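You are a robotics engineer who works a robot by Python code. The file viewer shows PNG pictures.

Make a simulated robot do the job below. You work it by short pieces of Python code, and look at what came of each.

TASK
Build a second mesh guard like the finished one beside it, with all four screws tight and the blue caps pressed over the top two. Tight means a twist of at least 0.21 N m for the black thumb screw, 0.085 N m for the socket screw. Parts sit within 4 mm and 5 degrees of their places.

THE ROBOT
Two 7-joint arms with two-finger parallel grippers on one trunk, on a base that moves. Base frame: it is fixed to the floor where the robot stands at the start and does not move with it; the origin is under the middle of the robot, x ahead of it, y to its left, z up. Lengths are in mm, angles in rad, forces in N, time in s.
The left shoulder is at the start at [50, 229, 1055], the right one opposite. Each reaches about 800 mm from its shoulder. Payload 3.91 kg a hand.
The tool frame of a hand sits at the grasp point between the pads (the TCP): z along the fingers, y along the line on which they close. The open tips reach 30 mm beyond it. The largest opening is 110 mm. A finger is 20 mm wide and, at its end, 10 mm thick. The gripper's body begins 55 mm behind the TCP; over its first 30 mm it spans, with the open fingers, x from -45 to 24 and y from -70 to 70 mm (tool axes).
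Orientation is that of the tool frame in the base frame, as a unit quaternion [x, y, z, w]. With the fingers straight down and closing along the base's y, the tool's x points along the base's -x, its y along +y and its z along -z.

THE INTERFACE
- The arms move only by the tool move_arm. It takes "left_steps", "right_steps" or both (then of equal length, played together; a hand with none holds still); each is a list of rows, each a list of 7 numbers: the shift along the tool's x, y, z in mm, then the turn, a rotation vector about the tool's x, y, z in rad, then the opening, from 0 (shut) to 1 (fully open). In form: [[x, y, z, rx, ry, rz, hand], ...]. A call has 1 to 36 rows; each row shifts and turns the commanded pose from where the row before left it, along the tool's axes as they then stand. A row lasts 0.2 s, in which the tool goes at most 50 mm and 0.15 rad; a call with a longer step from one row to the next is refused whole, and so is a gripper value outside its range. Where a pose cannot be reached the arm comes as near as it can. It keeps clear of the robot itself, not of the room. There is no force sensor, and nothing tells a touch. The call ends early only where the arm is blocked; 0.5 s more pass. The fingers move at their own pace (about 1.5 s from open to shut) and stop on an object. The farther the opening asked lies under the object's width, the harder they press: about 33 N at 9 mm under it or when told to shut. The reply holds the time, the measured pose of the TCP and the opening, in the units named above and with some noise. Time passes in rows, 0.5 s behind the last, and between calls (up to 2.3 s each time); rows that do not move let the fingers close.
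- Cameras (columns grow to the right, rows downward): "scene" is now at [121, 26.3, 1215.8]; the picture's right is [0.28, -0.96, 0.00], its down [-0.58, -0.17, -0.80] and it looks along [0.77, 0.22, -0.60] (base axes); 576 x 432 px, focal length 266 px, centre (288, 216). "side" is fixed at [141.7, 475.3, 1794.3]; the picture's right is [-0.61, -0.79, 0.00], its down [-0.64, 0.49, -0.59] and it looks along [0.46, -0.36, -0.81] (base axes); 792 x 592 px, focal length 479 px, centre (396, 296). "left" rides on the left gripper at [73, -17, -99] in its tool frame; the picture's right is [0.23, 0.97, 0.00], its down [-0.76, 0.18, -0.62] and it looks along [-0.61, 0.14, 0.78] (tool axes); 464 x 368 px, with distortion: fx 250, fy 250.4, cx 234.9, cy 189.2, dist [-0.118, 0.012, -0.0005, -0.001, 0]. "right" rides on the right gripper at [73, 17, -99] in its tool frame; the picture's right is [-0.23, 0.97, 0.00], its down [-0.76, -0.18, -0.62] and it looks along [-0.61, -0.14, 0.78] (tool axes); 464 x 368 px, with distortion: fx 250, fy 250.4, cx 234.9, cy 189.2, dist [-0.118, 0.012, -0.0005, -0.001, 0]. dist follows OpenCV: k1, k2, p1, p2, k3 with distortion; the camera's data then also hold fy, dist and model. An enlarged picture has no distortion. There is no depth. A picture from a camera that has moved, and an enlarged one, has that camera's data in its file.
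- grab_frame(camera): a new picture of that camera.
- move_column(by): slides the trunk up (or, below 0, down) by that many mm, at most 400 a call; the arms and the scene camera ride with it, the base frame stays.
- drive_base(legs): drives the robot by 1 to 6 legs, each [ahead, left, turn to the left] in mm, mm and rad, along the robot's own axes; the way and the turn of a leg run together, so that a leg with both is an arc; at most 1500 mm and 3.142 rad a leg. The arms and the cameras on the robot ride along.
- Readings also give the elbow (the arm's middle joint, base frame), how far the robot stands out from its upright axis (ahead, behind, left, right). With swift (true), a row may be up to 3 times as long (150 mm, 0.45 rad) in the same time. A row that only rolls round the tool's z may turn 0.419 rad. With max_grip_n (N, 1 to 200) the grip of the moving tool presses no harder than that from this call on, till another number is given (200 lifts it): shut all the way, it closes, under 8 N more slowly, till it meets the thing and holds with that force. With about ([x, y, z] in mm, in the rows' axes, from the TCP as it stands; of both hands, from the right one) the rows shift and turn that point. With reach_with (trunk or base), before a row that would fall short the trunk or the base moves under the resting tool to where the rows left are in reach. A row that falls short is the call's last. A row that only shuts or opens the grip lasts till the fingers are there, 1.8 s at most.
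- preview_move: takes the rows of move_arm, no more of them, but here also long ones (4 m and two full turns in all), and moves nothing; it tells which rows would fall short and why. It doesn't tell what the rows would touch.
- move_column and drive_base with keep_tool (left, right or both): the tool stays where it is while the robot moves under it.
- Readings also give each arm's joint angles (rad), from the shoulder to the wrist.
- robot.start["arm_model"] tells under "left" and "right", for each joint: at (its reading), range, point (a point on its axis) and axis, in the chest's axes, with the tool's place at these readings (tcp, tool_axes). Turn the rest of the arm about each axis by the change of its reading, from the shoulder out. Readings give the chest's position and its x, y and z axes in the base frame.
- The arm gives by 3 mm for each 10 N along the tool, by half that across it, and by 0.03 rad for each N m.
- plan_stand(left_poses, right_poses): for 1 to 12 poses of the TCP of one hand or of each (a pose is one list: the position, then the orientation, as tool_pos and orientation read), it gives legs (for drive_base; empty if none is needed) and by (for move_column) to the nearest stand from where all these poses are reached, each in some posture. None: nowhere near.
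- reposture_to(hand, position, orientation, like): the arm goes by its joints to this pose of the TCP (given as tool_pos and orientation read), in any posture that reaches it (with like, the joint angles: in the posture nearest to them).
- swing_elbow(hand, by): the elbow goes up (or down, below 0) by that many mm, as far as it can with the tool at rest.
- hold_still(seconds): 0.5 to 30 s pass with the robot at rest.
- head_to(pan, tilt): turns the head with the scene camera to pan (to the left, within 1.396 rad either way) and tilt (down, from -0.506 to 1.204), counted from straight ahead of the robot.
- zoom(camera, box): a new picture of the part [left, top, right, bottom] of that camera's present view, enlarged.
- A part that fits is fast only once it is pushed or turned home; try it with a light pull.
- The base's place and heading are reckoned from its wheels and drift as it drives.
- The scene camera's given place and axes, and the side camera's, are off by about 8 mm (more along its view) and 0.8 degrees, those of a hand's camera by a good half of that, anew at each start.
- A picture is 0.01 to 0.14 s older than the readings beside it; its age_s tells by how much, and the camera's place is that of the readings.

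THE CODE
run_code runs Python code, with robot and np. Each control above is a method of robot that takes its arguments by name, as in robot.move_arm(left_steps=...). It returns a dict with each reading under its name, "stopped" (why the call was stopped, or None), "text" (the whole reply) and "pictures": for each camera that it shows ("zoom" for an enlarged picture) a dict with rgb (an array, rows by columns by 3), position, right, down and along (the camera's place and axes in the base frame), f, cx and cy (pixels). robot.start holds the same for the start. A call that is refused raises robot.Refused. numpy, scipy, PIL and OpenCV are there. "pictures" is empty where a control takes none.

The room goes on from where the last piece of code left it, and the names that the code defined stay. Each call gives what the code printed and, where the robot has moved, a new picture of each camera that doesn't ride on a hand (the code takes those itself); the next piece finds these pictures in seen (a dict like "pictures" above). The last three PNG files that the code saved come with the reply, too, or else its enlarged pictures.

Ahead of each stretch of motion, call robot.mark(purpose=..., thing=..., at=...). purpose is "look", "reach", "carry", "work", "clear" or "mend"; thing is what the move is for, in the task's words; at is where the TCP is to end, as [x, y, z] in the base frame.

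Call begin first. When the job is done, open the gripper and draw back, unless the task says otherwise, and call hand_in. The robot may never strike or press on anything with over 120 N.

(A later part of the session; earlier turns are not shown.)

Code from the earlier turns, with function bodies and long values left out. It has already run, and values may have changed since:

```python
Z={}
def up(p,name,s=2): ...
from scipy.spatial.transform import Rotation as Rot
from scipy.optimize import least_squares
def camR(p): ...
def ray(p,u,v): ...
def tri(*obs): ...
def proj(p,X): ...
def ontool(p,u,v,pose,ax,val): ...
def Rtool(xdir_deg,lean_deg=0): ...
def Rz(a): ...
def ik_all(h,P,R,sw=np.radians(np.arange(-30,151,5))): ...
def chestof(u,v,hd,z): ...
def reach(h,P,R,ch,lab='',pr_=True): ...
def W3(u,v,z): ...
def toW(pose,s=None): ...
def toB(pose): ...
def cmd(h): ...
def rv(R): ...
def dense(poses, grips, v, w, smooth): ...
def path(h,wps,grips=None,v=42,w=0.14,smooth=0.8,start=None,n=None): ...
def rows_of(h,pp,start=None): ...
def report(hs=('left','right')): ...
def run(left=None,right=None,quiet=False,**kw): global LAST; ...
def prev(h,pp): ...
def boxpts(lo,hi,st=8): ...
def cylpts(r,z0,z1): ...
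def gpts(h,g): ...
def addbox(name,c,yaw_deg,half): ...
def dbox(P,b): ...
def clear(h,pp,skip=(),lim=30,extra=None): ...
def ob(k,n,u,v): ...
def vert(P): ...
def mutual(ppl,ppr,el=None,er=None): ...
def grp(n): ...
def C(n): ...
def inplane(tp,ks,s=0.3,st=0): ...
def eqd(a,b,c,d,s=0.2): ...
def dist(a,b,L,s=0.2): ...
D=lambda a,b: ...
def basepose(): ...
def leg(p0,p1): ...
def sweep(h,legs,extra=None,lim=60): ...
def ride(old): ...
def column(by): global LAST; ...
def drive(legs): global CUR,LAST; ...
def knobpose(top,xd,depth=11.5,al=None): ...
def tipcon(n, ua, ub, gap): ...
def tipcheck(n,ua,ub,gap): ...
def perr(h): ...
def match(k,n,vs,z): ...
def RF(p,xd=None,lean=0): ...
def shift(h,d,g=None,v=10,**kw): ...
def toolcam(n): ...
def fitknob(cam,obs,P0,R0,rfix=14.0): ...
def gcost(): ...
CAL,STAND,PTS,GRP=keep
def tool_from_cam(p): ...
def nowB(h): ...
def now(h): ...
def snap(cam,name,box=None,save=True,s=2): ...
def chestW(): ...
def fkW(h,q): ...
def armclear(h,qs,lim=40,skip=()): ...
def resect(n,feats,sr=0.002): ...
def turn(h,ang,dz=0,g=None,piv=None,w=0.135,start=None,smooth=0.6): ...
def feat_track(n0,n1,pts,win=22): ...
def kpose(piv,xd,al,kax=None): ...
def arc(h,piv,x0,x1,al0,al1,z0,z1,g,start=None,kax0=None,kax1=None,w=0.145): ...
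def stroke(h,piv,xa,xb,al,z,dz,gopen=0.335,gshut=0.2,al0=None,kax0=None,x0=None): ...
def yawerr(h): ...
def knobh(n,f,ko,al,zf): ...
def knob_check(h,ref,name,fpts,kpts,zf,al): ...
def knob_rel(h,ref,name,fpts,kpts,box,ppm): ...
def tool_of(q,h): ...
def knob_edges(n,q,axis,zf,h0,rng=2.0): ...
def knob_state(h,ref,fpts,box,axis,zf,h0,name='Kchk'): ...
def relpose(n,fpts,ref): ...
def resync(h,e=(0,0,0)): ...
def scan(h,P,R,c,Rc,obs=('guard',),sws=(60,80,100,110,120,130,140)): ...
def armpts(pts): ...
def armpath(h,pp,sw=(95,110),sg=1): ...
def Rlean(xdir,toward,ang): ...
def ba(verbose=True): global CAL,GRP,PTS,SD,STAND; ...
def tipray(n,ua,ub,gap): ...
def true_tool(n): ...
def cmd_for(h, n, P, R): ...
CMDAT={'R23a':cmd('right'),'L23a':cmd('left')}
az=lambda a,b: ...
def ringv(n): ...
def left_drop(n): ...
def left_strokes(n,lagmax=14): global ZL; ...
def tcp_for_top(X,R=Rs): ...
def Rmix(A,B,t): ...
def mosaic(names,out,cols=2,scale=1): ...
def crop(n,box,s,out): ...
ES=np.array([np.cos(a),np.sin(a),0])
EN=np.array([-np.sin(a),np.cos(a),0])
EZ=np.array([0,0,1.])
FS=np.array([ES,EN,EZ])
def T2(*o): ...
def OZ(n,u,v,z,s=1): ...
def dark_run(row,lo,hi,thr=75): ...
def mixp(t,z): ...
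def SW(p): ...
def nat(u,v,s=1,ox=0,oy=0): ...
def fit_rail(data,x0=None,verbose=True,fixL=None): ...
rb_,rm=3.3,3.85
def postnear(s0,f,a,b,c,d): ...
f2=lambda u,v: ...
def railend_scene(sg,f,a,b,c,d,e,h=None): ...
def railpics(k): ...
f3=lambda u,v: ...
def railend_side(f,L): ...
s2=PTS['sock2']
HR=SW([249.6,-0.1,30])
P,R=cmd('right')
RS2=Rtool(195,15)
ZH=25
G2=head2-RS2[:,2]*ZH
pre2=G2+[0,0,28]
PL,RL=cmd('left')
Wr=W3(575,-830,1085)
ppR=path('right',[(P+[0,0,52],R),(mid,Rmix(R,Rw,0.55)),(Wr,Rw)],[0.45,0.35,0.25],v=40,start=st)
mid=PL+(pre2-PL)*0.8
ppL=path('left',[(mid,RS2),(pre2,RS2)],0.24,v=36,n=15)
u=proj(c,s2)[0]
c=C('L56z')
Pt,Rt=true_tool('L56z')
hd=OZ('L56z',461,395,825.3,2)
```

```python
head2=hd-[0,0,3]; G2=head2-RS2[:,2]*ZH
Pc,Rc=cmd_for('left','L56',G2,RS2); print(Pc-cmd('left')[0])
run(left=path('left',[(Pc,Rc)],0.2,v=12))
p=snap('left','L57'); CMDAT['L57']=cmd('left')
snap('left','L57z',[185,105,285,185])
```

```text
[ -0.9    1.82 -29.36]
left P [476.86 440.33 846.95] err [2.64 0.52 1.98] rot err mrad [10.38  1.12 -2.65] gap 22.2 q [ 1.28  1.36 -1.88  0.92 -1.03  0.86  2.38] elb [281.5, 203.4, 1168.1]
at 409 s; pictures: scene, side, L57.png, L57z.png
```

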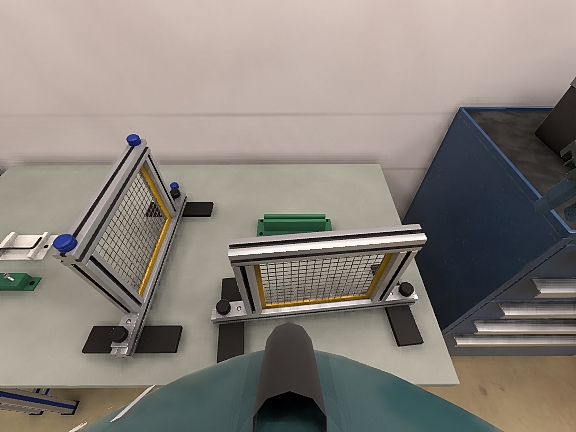

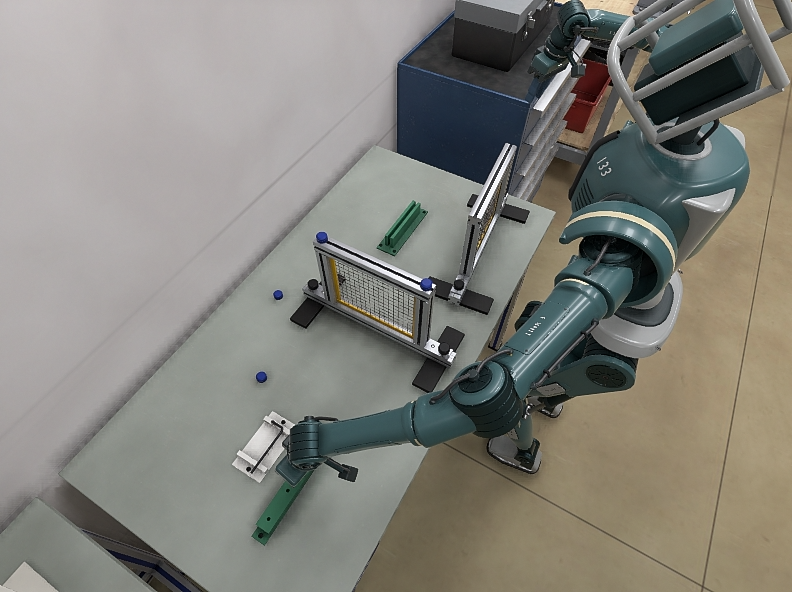

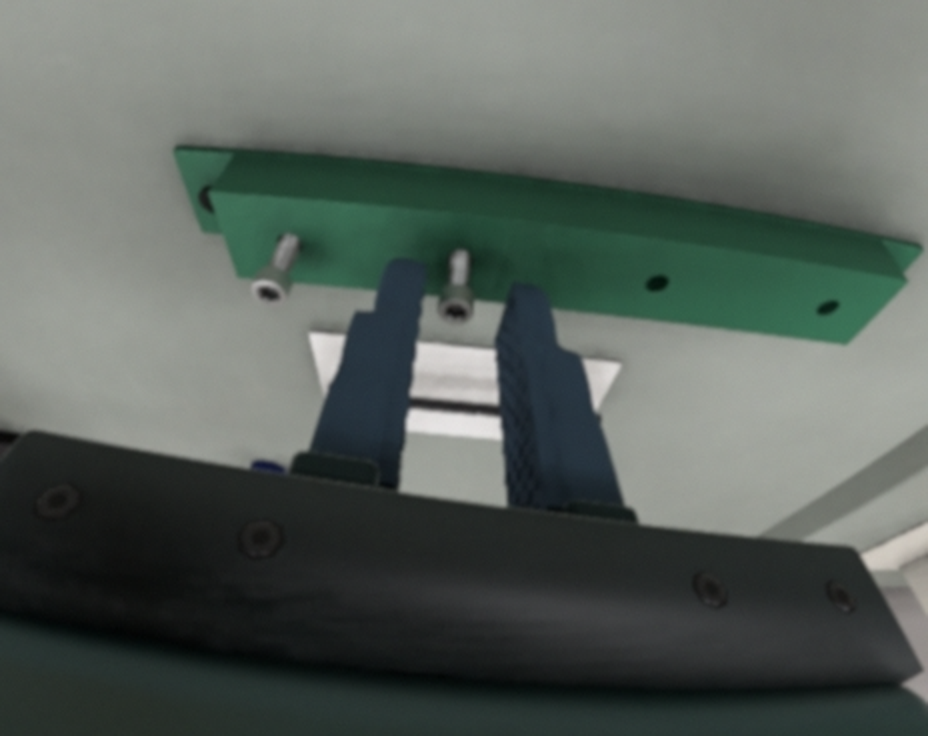

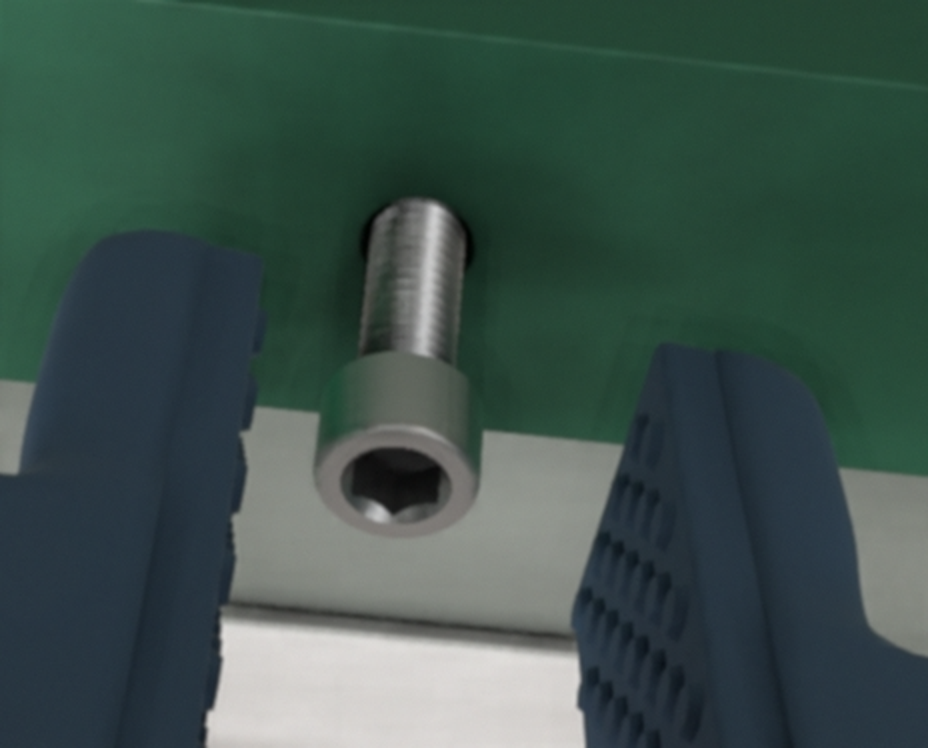

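```python
c=C('L57z'); Pt,Rt=true_tool('L57z')
hd2=OZ('L57z',396,481,825.3,2); print(hd2,'in tool',Rt.T@(hd2-Pt),'diam',np.linalg.norm(OZ('L57z',314,475,825.3,2)-OZ('L57z',479,488,825.3,2)))
X,r=T2(('L57z',396,481,2),('L56z',461,395,2)); print(X,r,Rt.T@(X-Pt))
tc=toolcam('L57z'); I=(np.zeros(3),np.eye(3))
print('tips',ontool(tc,262/2,257/2,I,2,30),ontool(tc,661/2,343/2,I,2,30),ontool(tc,573/2,620/2,I,2,30))
# scale from holder features between both pictures
for n,a,b in(('L56',(307,230),(802,251)),('L57',(268,291),(828,307))):
    print(n,OZ(n,*a,825.3,2),OZ(n,*b,805,2),np.linalg.norm((OZ(n,*a,825.3,2)-OZ(n,*b,805,2))[:2]))
```

```text
[483.26 439.88 825.3 ] in tool [-0.15 -2.25 22.47] diam 9.710218617169268
[479.72 438.61 828.88] [0.2 0.2] [ 2.52 -2.53 18.02]
tips [  8.4  -12.16  30.  ] [ 8.23 12.1  30.  ] [-12.47  12.11  30.  ]
L56 [500.71 393.01 825.3 ] [436.93 549.68 805.  ] 169.16025093773703
L57 [501.04 392.75 825.3 ] [437.19 550.36 805.  ] 170.05018439058875
at 409 s; pictures: none, as the robot has not moved
```

```python
P,R=cmd('left'); P2=P-R[:,1]*1.3+[0,0,-1.0]
run(left=[(P2,R,0.2),(P2,R,0.0)],max_grip_n=200)
p=snap('left','L58'); CMDAT['L58']=cmd('left')
snap('left','L58z',[185,105,285,185])
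```

```text
left P [476.69 439.07 845.34] err [2.12 0.51 1.37] rot err mrad [ 9.88  2.07 -2.88] gap 8.6 q [ 1.28  1.36 -1.88  0.93 -1.03  0.85  2.39] elb [282.8, 203.2, 1166.7]
at 410 s; pictures: scene, side, L58.png, L58z.png
```

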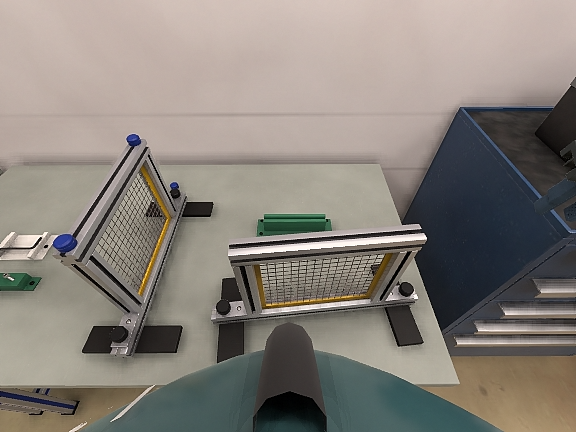

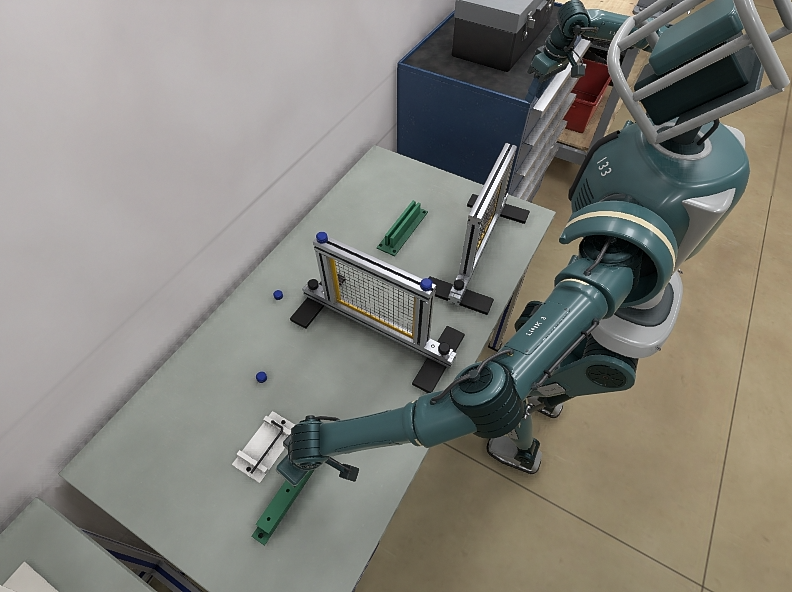

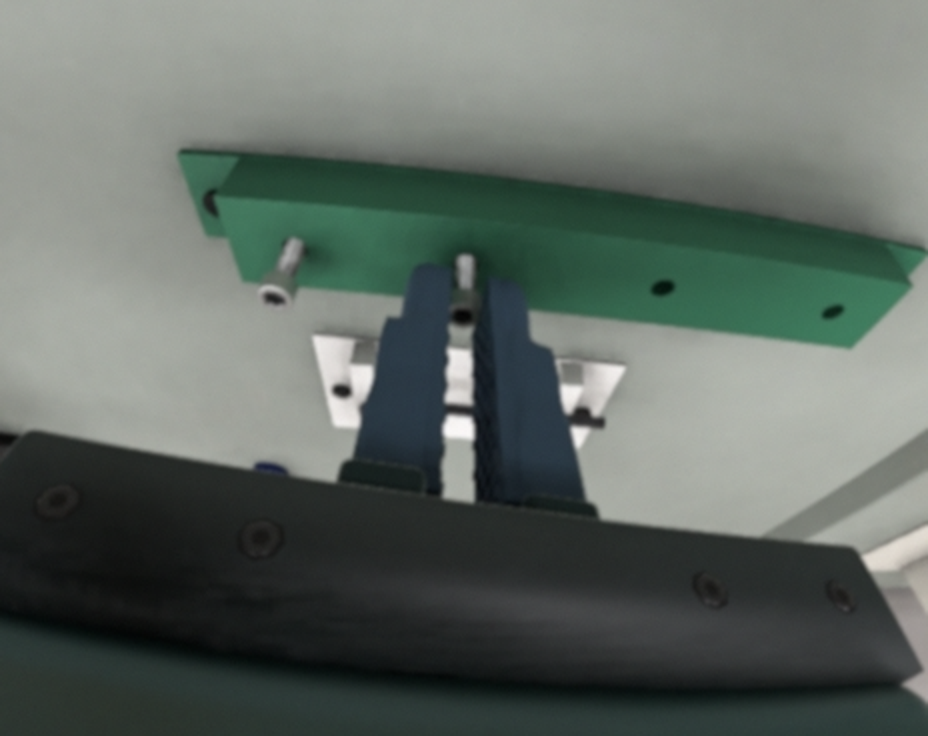

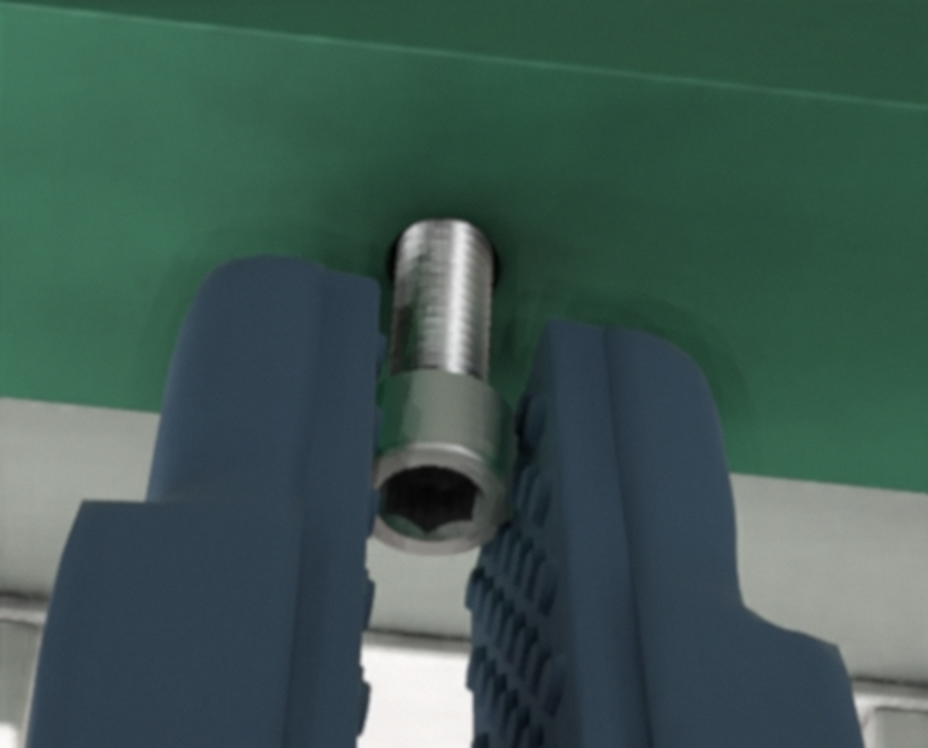

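```python
c=C('L58z'); Pt,Rt=true_tool('L58z'); Pc,Rc=cmd('left')
hd3=OZ('L58z',430,500,825.3,2); ht=Rt.T@(hd3-Pt); ax_t=Rt.T@np.array([0,0,-1.]); print('head top in tool',ht,ax_t)
held=np.array([ht+ax_t*t for t in np.arange(0,47,4)])
RH=Rtool(99,15)
hovt=HR+[0,0,10+46]-RH@ht; e=np.array([1.5,0.5,1.5]); hovc=hovt-e
W1=Pc+[0,0,60]
def mixp(t,z):
    X=W1+(hovc-W1)*t; X[2]=z; return X
wps=[(W1,Rc),(mixp(0.12,1040),Rtool(188,15)),(mixp(0.36,1160),Rtool(168,15)),(mixp(0.62,1165),Rtool(132,15)),(mixp(0.92,hovc[2]+25),Rtool(103,15)),(hovc,RH)]
pp=path('left',wps,0.0,v=42)
for P,R,g in pp[:4]: print(np.round(P-Pc,1))
print(len(pp),hovc); clear('left',pp,skip=('sholder','table'),lim=45,extra=held); armpath('left',pp,sw=(85,100,115))
prev('left',pp+path('left',[(hovc-[0,0,45],RH)],0.0,start=(hovc,RH)))
```

```text
head top in tool [ 0.06 -0.24 20.75] [ 0.26 -0.01  0.96]
[ 0.  -0.   2.3]
[ 0.1 -0.2 17. ]
[ 1.6 -4.4 48.2]
[  6.7 -18.9  84.3]
28 [ 755.96 -358.52 1113.76]
clear {('held', 'guard'): (42.4, 13), ('held', 'toprail'): (10.5, 27), ('held', 'panel'): (37.0, 27), ('fing', 'toprail'): (43.0, 27), ('held', 'postR'): (40.5, 27)}
arm clear {}
left hand would fall short: row 21, 22, 23, 24, 25, 26, 27, 32 (row 21: joint 2, 7 at its end (1 is at the shoulder); short by 19.0 mm and 0.035 rad; another posture of the arm reaches the last pose; with reach_with the robot looks for a place from which the rows are in reach)
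at 410 s; pictures: scene, side
```

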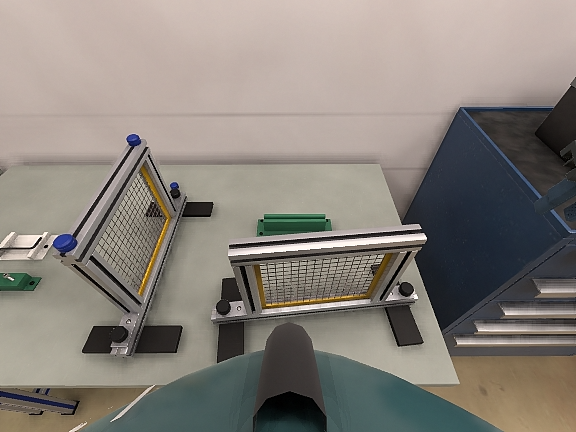

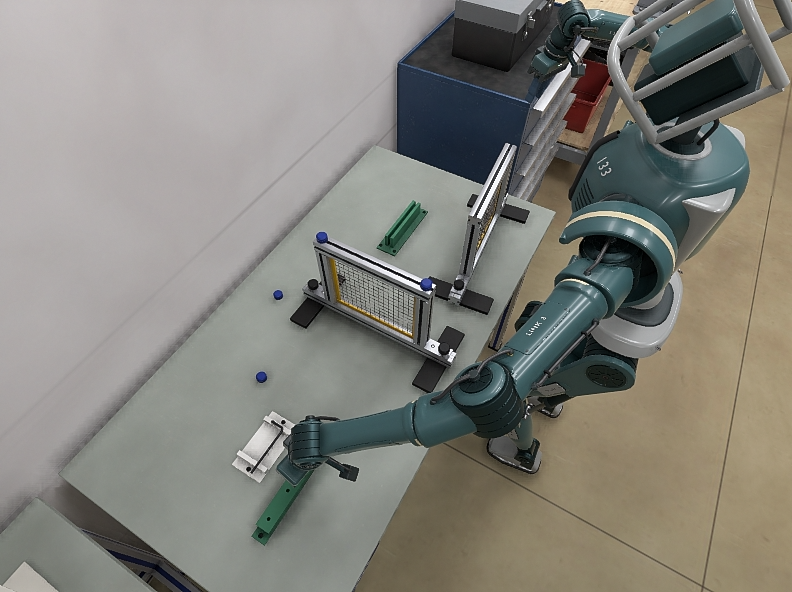

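```python
def qlist(h,pp,sws=(75,90,105),sg=1,step=2):
    c,Rc_=chestW()
    for i,(P,R,g) in enumerate(pp):
        if i%step and i!=len(pp)-1: continue
        s=[x for x in ik_all(h,Rc_.T@(P-c),Rc_.T@R,np.radians(sws)) if x[1][5]*sg>0]
        print(i,np.round(P),' | '.join('%d %s'%(x[0],np.round(x[1],1)) for x in s))
qlist('left',pp)
```

```text
0 [475. 439. 846.] 75 [ 0.3  1.2 -0.2  0.9 -1.8  1.2  2.5] | 90 [ 0.4  1.3 -0.5  0.9 -1.5  1.1  2.5] | 105 [ 0.7  1.4 -1.1  0.9 -1.3  1.   2.4]
2 [476. 434. 892.] 75 [ 0.2  1.2 -0.1  1.1 -1.8  1.3  2.5] | 90 [ 0.3  1.4 -0.4  1.1 -1.5  1.2  2.5] | 105 [ 0.9  1.5 -1.3  1.1 -1.3  1.   2.5]
4 [489. 398. 962.] 75 [-0.1  1.3  0.2  1.3 -1.7  1.4  2.7] | 90 [-0.2  1.5  0.2  1.3 -1.5  1.3  2.7] | 105 [-0.1  1.6 -0.2  1.3 -1.3  1.1  2.7]
6 [ 506.  350. 1026.] 75 [-0.3  1.4  0.5  1.6 -1.7  1.5  2.8] | 90 [ 1.3  1.6 -1.3  1.6 -1.5  1.3  2.8] | 105 [ 0.3  1.8 -0.4  1.6 -1.3  1.2  2.8]
8 [ 528.  287. 1075.] 75 [-0.4  1.5  0.7  1.8 -1.6  1.6  2.9] | 75 [ 2.7  1.7 -2.5  1.8 -1.6  1.6  2.9] | 90 [ 0.7  1.7 -0.6  1.8 -1.4  1.4  2.9] | 105 [ 0.3  1.9 -0.4  1.8 -1.2  1.2  2.8]
10 [ 552.  220. 1117.] 90 [ 0.3  1.7 -0.1  1.9 -1.3  1.5  3. ] | 105 [ 0.2  1.9 -0.1  1.9 -1.1  1.3  2.9]
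12 [ 576.  151. 1154.] 105 [ 0.   2.   0.2  2.  -1.1  1.3  3. ]
14 [ 603.   75. 1162.] 
16 [ 631.   -4. 1164.] 
18 [ 658.  -82. 1162.] 
20 [ 686. -160. 1154.] 
22 [ 713. -237. 1145.] 
24 [ 740. -314. 1130.] 90 [ 1.8  0.  -1.4  1.6 -1.3  1.5  3. ] | 105 [ 1.9  0.  -1.6  1.6 -1.2  1.3  2.9]
26 [ 755. -357. 1115.] 75 [ 1.6 -0.2 -1.2  1.4 -1.6  1.6  2.9] | 90 [ 1.7 -0.1 -1.4  1.4 -1.4  1.5  2.9] | 105 [ 1.9 -0.1 -1.6  1.4 -1.2  1.3  2.9]
27 [ 756. -359. 1114.] 75 [ 1.6 -0.2 -1.2  1.4 -1.6  1.6  2.9] | 90 [ 1.7 -0.1 -1.4  1.4 -1.4  1.5  2.9] | 105 [ 1.9 -0.1 -1.6  1.4 -1.2  1.3  2.9]
at 410 s; pictures: none, as the robot has not moved
```

```python
RH=Rtool(92,15)
hovt=HR+[0,0,10+46]-RH@ht; hovc=hovt-e
W1=Pc+[0,0,80]
wps=[(W1,Rc),(mixp(0.12,1045),Rtool(178,15)),(mixp(0.36,1158),Rtool(143,15)),(mixp(0.62,1160),Rtool(110,15)),(mixp(0.92,hovc[2]+25),Rtool(93,15)),(hovc,RH)]
pp=path('left',wps,0.0,v=42)
for P,R,g in pp[:4]: print(np.round(P-Pc,1))
qlist('left',pp,(90,105),step=3)
print(len(pp),hovc); clear('left',pp,skip=('sholder','table'),lim=45,extra=held); armpath('left',pp,sw=(85,100,115))
mutual(pp,[cmd('right')+(0.25,)])
r=prev('left',pp+path('left',[(hovc-[0,0,45],RH)],0.0,start=(hovc,RH)))
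```

```text
[ 0.  -0.   2.3]
[ 0.  -0.  17.1]
[ 0.6 -1.6 49.9]
[  4.1 -11.6  87.2]
0 [475. 439. 846.] 90 [ 0.4  1.3 -0.5  0.9 -1.5  1.1  2.5] | 105 [ 0.7  1.4 -1.1  0.9 -1.3  1.   2.4]
3 [479. 427. 931.] 90 [ 0.2  1.4 -0.3  1.1 -1.5  1.2  2.6] | 105 [ 1.6  1.5 -1.9  1.1 -1.3  1.1  2.5]
6 [ 504.  355. 1027.] 90 [ 1.2  1.6 -1.2  1.5 -1.4  1.4  2.6] | 105 [ 0.2  1.8 -0.4  1.5 -1.2  1.2  2.6]
9 [ 538.  258. 1095.] 90 [ 0.4  1.7 -0.2  1.8 -1.3  1.5  2.6] | 105 [ 0.2  1.9 -0.2  1.8 -1.1  1.3  2.5]
12 [ 575.  154. 1151.] 90 [ 2.8  1.3 -2.5  1.9 -1.1  1.5  2.6] | 90 [-0.3  1.8  0.6  1.9 -1.1  1.5  2.6] | 105 [-0.   2.   0.2  1.9 -1.   1.4  2.5]
15 [ 616.   38. 1159.] 90 [ 2.2  1.2 -1.8  2.  -1.1  1.5  2.7] | 90 [-1.   2.   1.4  2.  -1.1  1.5  2.7] | 105 [ 2.6  1.1 -2.3  2.  -0.9  1.4  2.6] | 105 [-0.5  2.1  0.8  2.  -0.9  1.4  2.6]
18 [ 658.  -81. 1157.] 90 [ 1.9  0.8 -1.5  2.  -1.1  1.5  2.8] | 105 [ 2.2  0.8 -1.8  2.  -1.   1.3  2.7] | 105 [-0.9  2.4  1.3  2.  -1.   1.3  2.7]
21 [ 700. -198. 1147.] 90 [ 1.8  0.4 -1.4  1.9 -1.2  1.5  2.9] | 105 [ 2.   0.4 -1.6  1.9 -1.   1.3  2.8]
24 [ 741. -313. 1130.] 90 [ 1.8  0.  -1.4  1.5 -1.3  1.5  2.8] | 105 [ 1.9  0.  -1.6  1.5 -1.1  1.3  2.7]
27 [ 757. -358. 1114.] 90 [ 1.7 -0.1 -1.4  1.4 -1.3  1.5  2.8] | 105 [ 1.9 -0.1 -1.6  1.4 -1.1  1.3  2.7]
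28 [ 756.61 -358.49 1113.76]
clear {('held', 'guard'): (39.8, 13), ('held', 'toprail'): (10.5, 27), ('held', 'panel'): (37.0, 27), ('fing', 'toprail'): (43.0, 27), ('held', 'postR'): (40.5, 27)}
arm clear {}
hands apart 113.7 27
every row is in reach
at 410 s; pictures: scene, side
```

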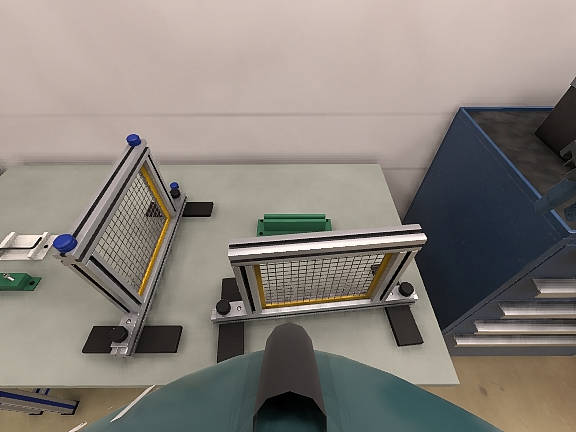

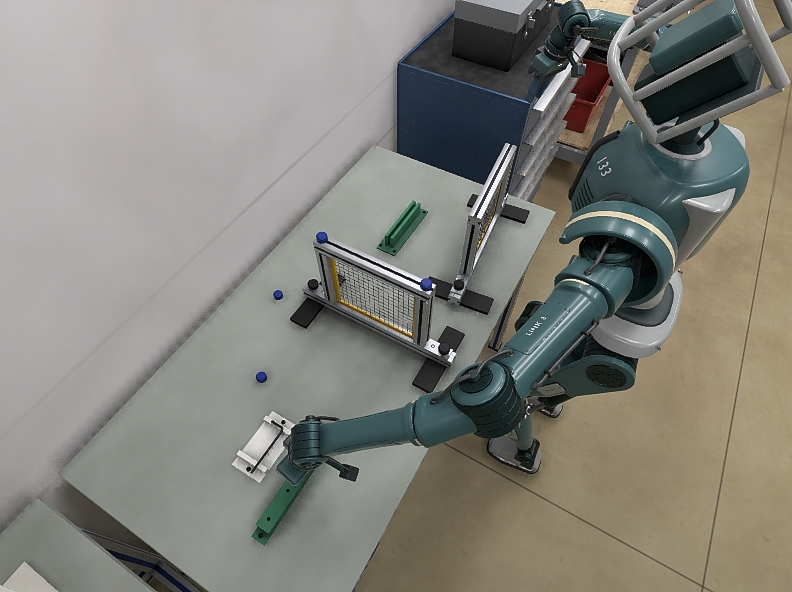

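```python
robot.mark(purpose='carry',thing='socket screw (first) to the right hole of the top rail',at=[float(x) for x in hovt-[0,0,44]])
run(left=pp)
p=snap('left','L59'); CMDAT['L59']=cmd('left')
snap('left','L59z',[185,70,285,150])
snap('scene','C59z',[372,170,468,242])
```

```text
left P [ 759.45 -359.16 1111.12] err [ 2.85 -0.67 -2.64] rot err mrad [ 8.66  6.15 -0.53] gap 8.6 q [ 1.85 -0.14 -1.55  1.38 -1.19  1.37  2.73] elb [616.5, -48.1, 1278.3]
at 416 s; pictures: scene, side, L59.png, L59z.png, C59z.png
```

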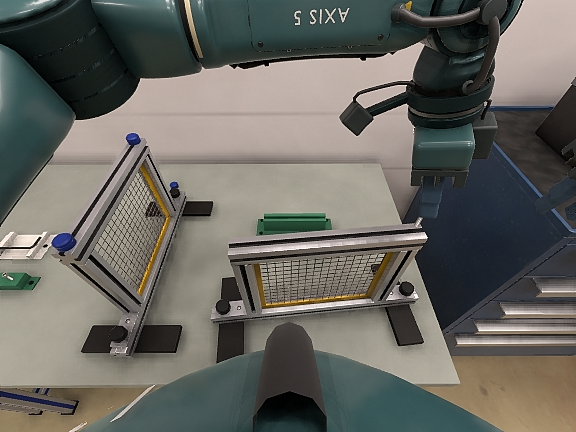

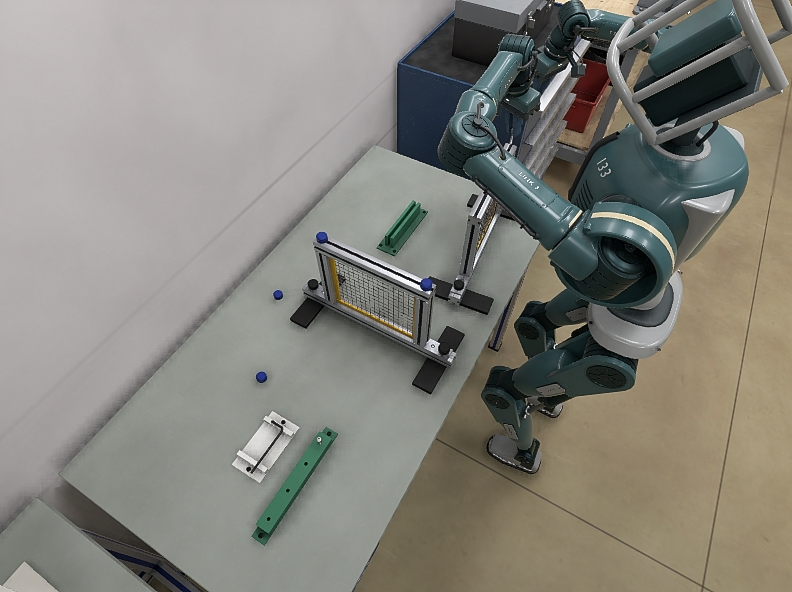

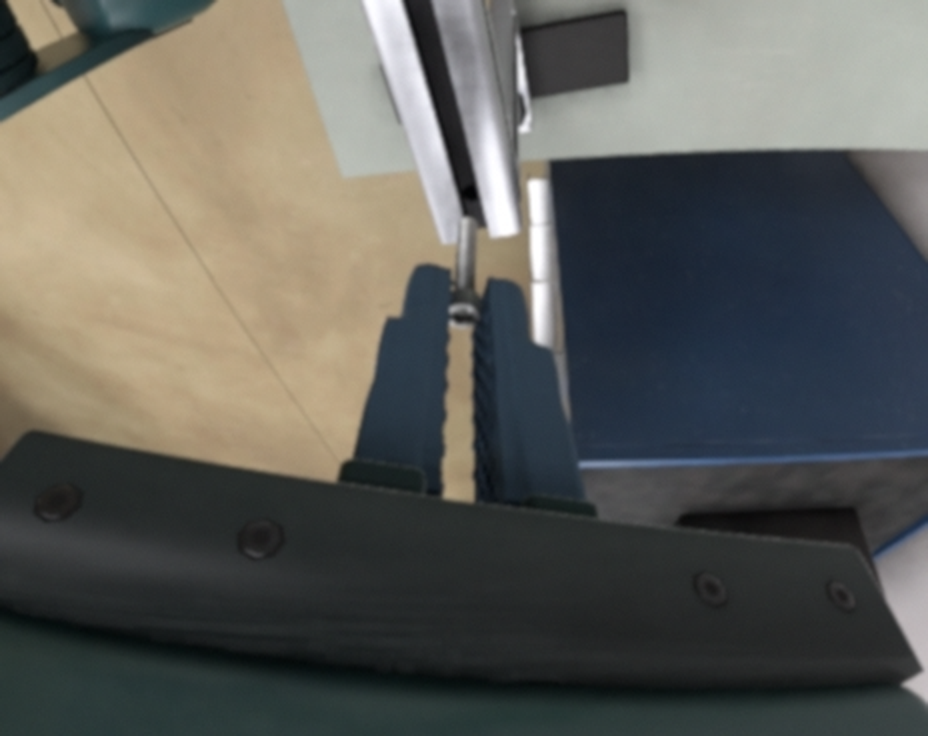

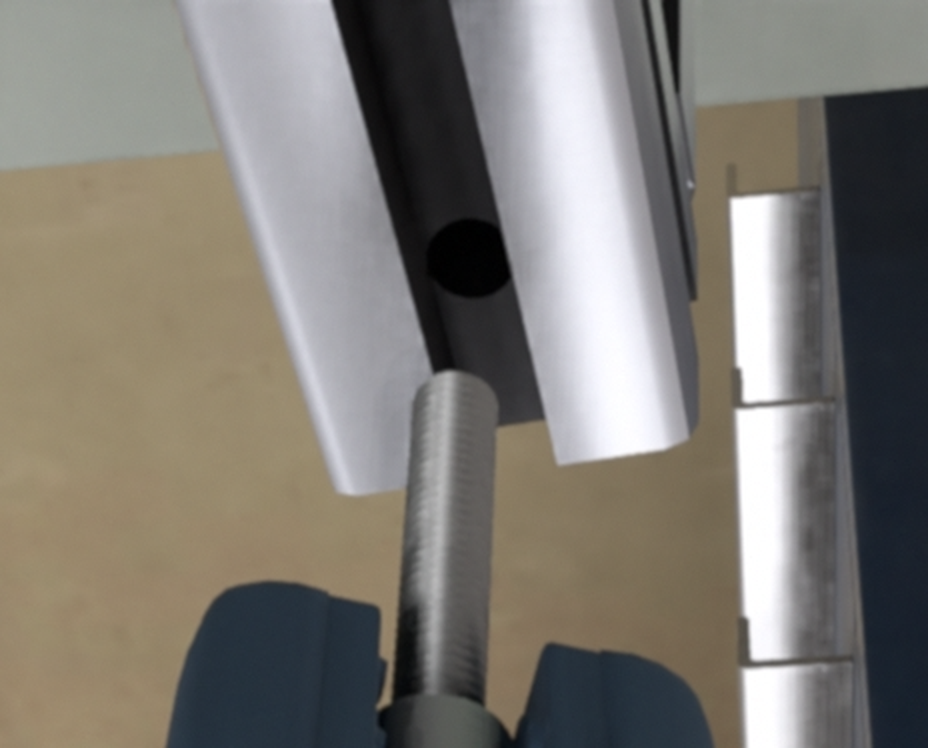

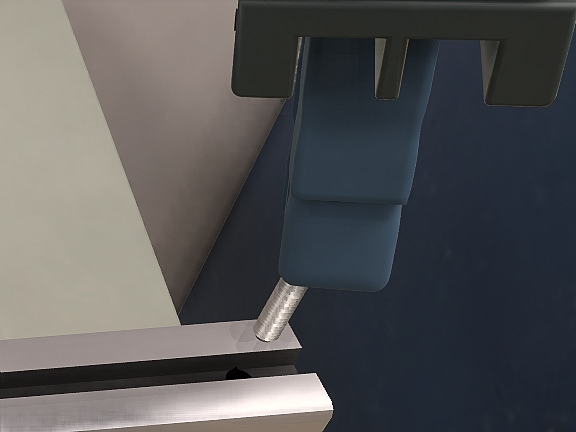

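```python
snap('scene','C59y',[396,206,444,242],save=False); up(Z['C59y'],'a.png',2)
snap('left','L59y',[210,85,260,125])
```

```text
at 416 s; pictures: a.png, L59y.png
```

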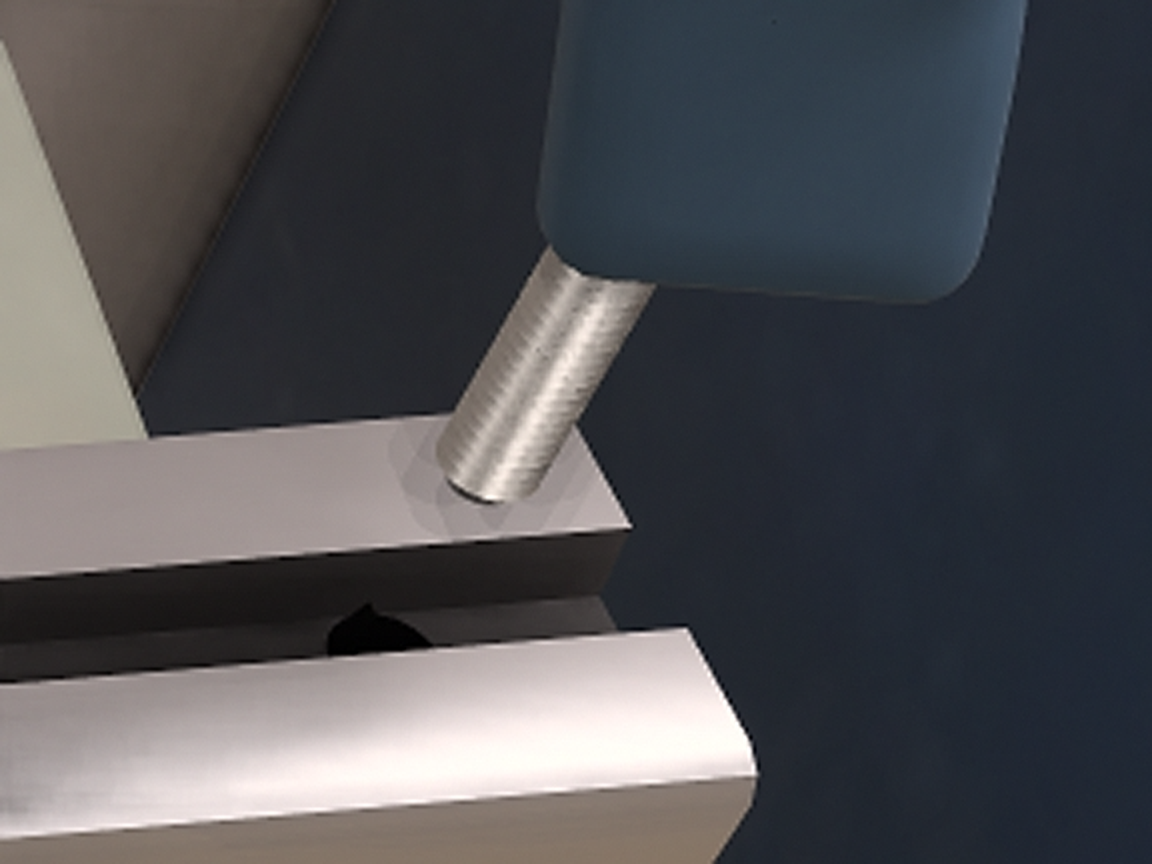

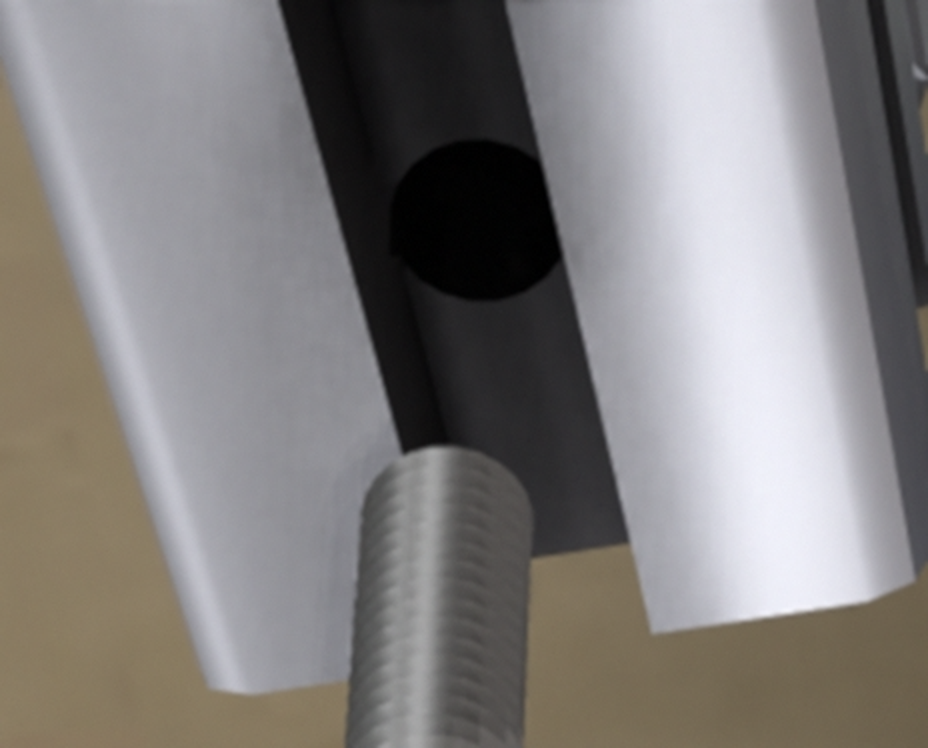

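```python
def loccam(n,refs,org,s=2):
    """camera of picture n turned so that the reference points (slot axes, from org) fall on their pixels"""
    c0=C(n); X=np.array([org+np.array(m,float)@FS for m,_ in refs]); U=np.array([nat(*u,s) for _,u in refs])
    def mk(d):
        c=dict(c0); Rc=camR(c0)@Rot.from_rotvec([d[0],d[1],0]).as_matrix(); c.update(right=Rc[:,0],down=Rc[:,1],along=Rc[:,2]); return c
    sol=least_squares(lambda d:(proj(mk(d),X)-U).ravel(),[0,0]); c=mk(sol.x)
    dist=np.linalg.norm(X[0]-c['position']); print(n,'shift mm',np.round(sol.x*dist,2),'res mm',np.round(np.abs(sol.fun).max()*dist/c['f'],2)); return c
cs=loccam('C59y',[([15,rm,0],(632,527)),([15,-rm,0],(689,628)),([15,rb_,-6],(597,596)),([0,3.4,-5],(369,602))],HR)
cl=loccam('L59y',[([0,0,-6],(481,220)),([15,rm,0],(651,633))],HR)
tip,r=tri((cs,*nat(488,462,2)),(cl,*nat(448,517,2))); print('tip ring',FS@(tip-HR),r)
# axis direction: planes through the silhouettes' middle lines
def plane(c,a,b): 
    o,d1=ray(c,*nat(*a,2)); o,d2=ray(c,*nat(*b,2)); n=np.cross(d1,d2); return n/np.linalg.norm(n)
n1=plane(C('C59y'),(488,462),(602,266)); n2=plane(C('L59z'),(456,405),(440,690)); ax=np.cross(n1,n2); ax/=np.linalg.norm(ax); ax*=np.sign(ax[2]); print('axis up',FS@ax)
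Pt,Rt=true_tool('L59y'); print('expected',FS@(Rt@-ax_t))
X,r=tri((C('C59y'),*nat(488,462,2)),(C('L59y'),*nat(448,517,2))); print('tip in tool',Rt.T@(X-Pt),r,'len from head top',np.linalg.norm(Rt.T@(X-Pt)-ht))
tc=toolcam('L59y'); o,d=ray(tc,*nat(448,517,2))
ts=np.arange(30,50,0.1); dd=[np.linalg.norm(np.cross(ht+ax_t*t-o,d)) for t in ts]; print('len by hand cam',ts[np.argmin(dd)],min(dd))
```

```text
C59y shift mm [-0.12  0.37] res mm 0.15
L59y shift mm [ 0.79 -0.12] res mm 0.11
tip ring [-0.47  0.1  12.85] [0.02 0.02]
axis up [0.02 0.02 1.  ]
expected [0.02 0.01 1.  ]
tip in tool [11.21 -1.27 57.67] [0.52 0.52] len from head top 38.58004066560185
len by hand cam 39.30000000000013 0.4689628511907997
at 416 s; pictures: none, as the robot has not moved
```

```python
tip_t=ht+ax_t*39.0
def about(h,piv_t,rotvec,d):
    P,R=cmd(h); Q=Rot.from_rotvec(rotvec).as_matrix(); c=P+R@piv_t; return c+Q@(P-c)+np.array(d,float),Q@R
axm=(ax+Rt@-ax_t)/2; rvv=np.cross(axm,EZ); print(rvv)
P2,R2=about('left',tip_t,rvv,ES*0.45-EN*0.1+[0,0,-15.5])
P,R=cmd('left')
run(left=path('left',[(P2+[0,0,9],R2),(P2,R2)],0.0,v=6,smooth=0.5))
snap('scene','C60y',[396,206,444,242],save=False); up(Z['C60y'],'a.png',2)
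snap('left','L60y',[210,95,260,135]); CMDAT['L60y']=cmd('left')
```

```text
[-0.01 -0.02  0.  ]
left P [ 758.12 -359.25 1096.09] err [ 2.6  -1.04 -2.1 ] rot err mrad [8.37 4.2  2.12] gap 8.6 q [ 1.83 -0.12 -1.57  1.43 -1.23  1.32  2.75] elb [617.6, -37.8, 1272.8]
at 417 s; pictures: scene, side, a.png, L60y.png
```

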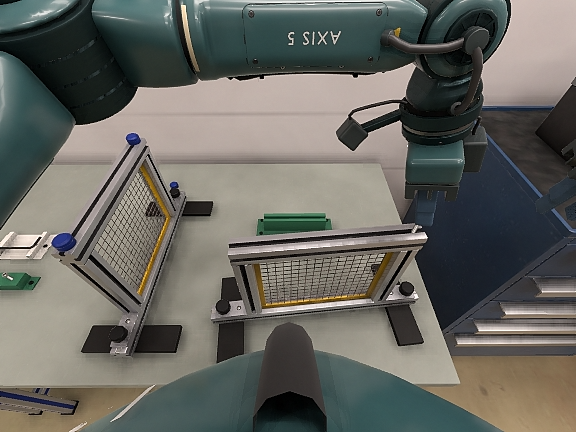

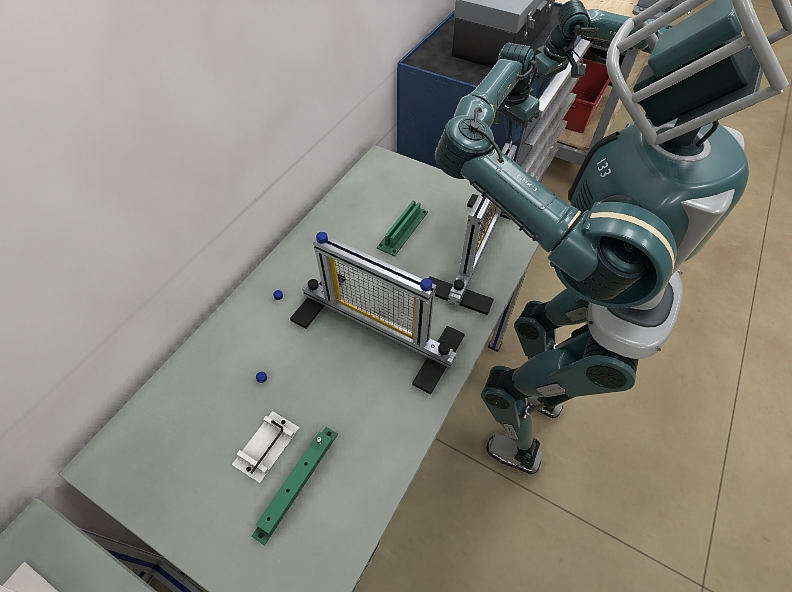

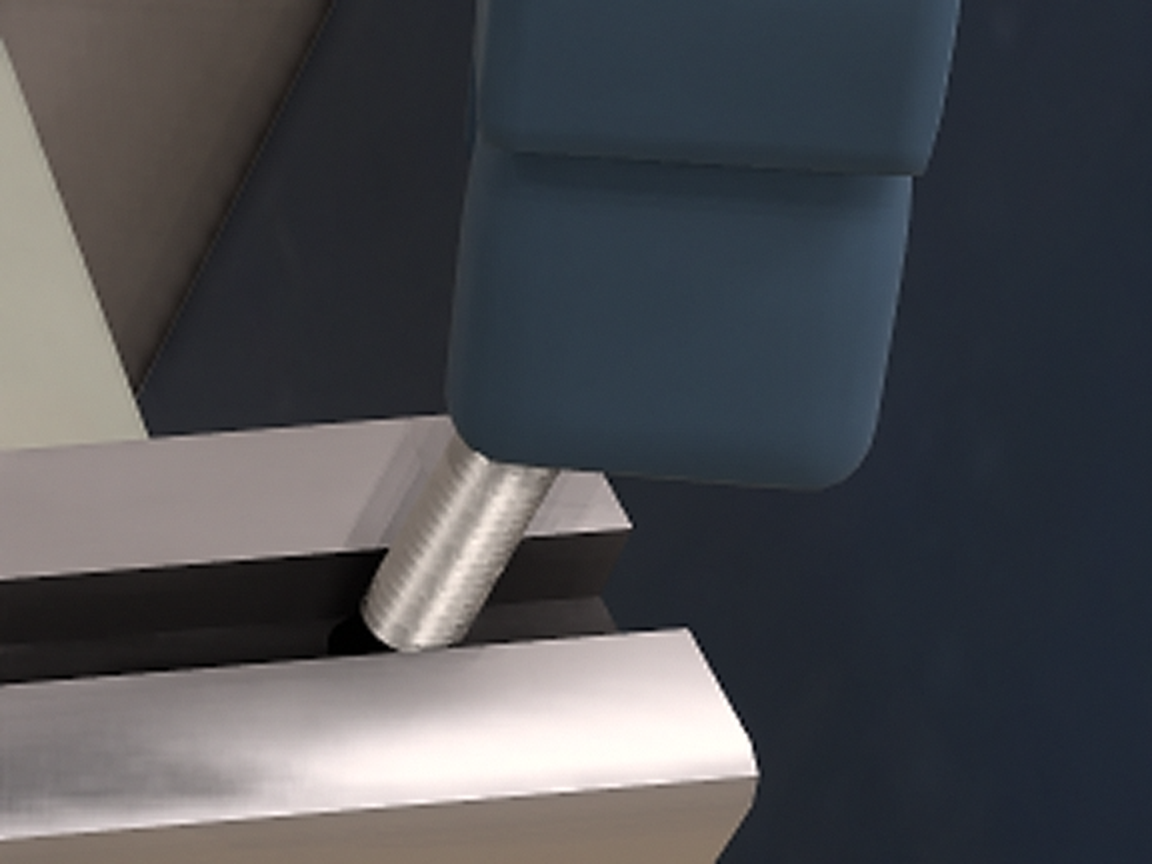

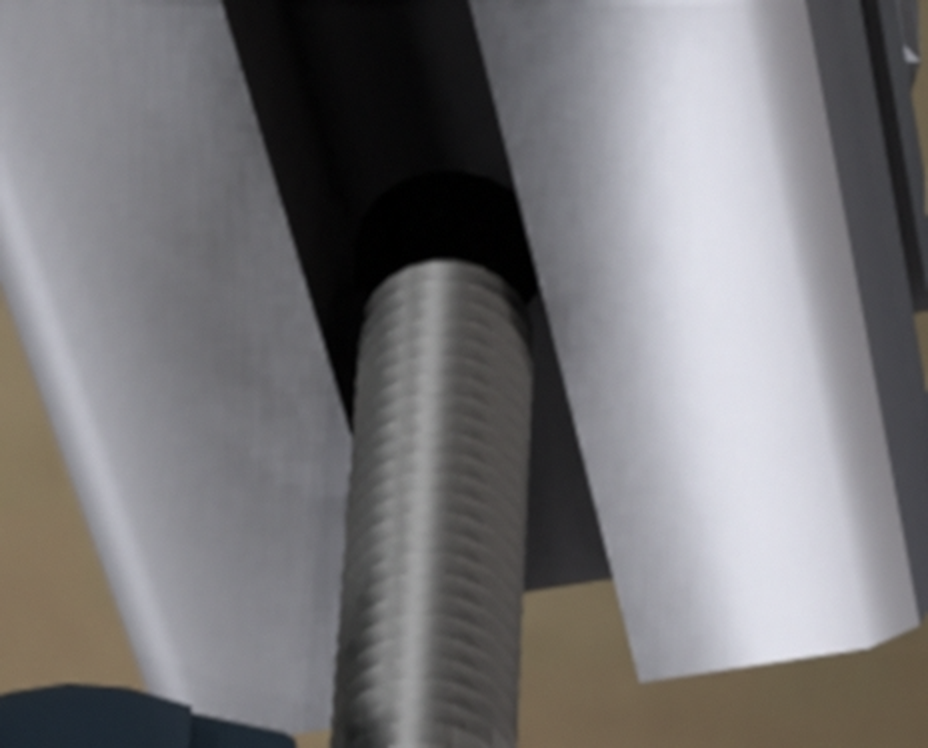

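```python
cs=loccam('C60y',[([15,rm,0],(632,527)),([15,-rm,0],(689,628)),([15,rb_,-6],(597,596))],HR)
cl=loccam('L60y',[([0,0,-6],(452,255)),([15,rm,0],(639,682))],HR)
tip,r=tri((cs,*nat(412,613,2)),(cl,*nat(446,332,2))); print('tip ring',FS@(tip-HR),r)
```

```text
C60y shift mm [-0.12  0.48] res mm 0.12
L60y shift mm [0.74 0.19] res mm 0.07
tip ring [ 0.08  0.04 -1.61] [0.09 0.09]
at 417 s; pictures: none, as the robot has not moved
```

```python
shift('left',-ES*0.2+[0,0,-24],v=6)
snap('scene','C61y',[390,210,450,255],save=False); up(Z['C61y'],'a.png',2)
snap('left','L61y',[195,105,275,169]); CMDAT['L61y']=cmd('left')
snap('side','S61L',[450,195,503,235],save=False); crop('S61L',(200,200,600,562),2,'c.png')
```

```text
left P [ 757.88 -359.3  1071.5 ] err [ 2.45 -1.27 -2.69] rot err mrad [11.15  5.21  3.54] gap 8.6 q [ 1.79 -0.12 -1.61  1.45 -1.26  1.28  2.76] elb [621.1, -41.0, 1260.0]
at 419 s; pictures: scene, side, a.png, L61y.png, c.png
```

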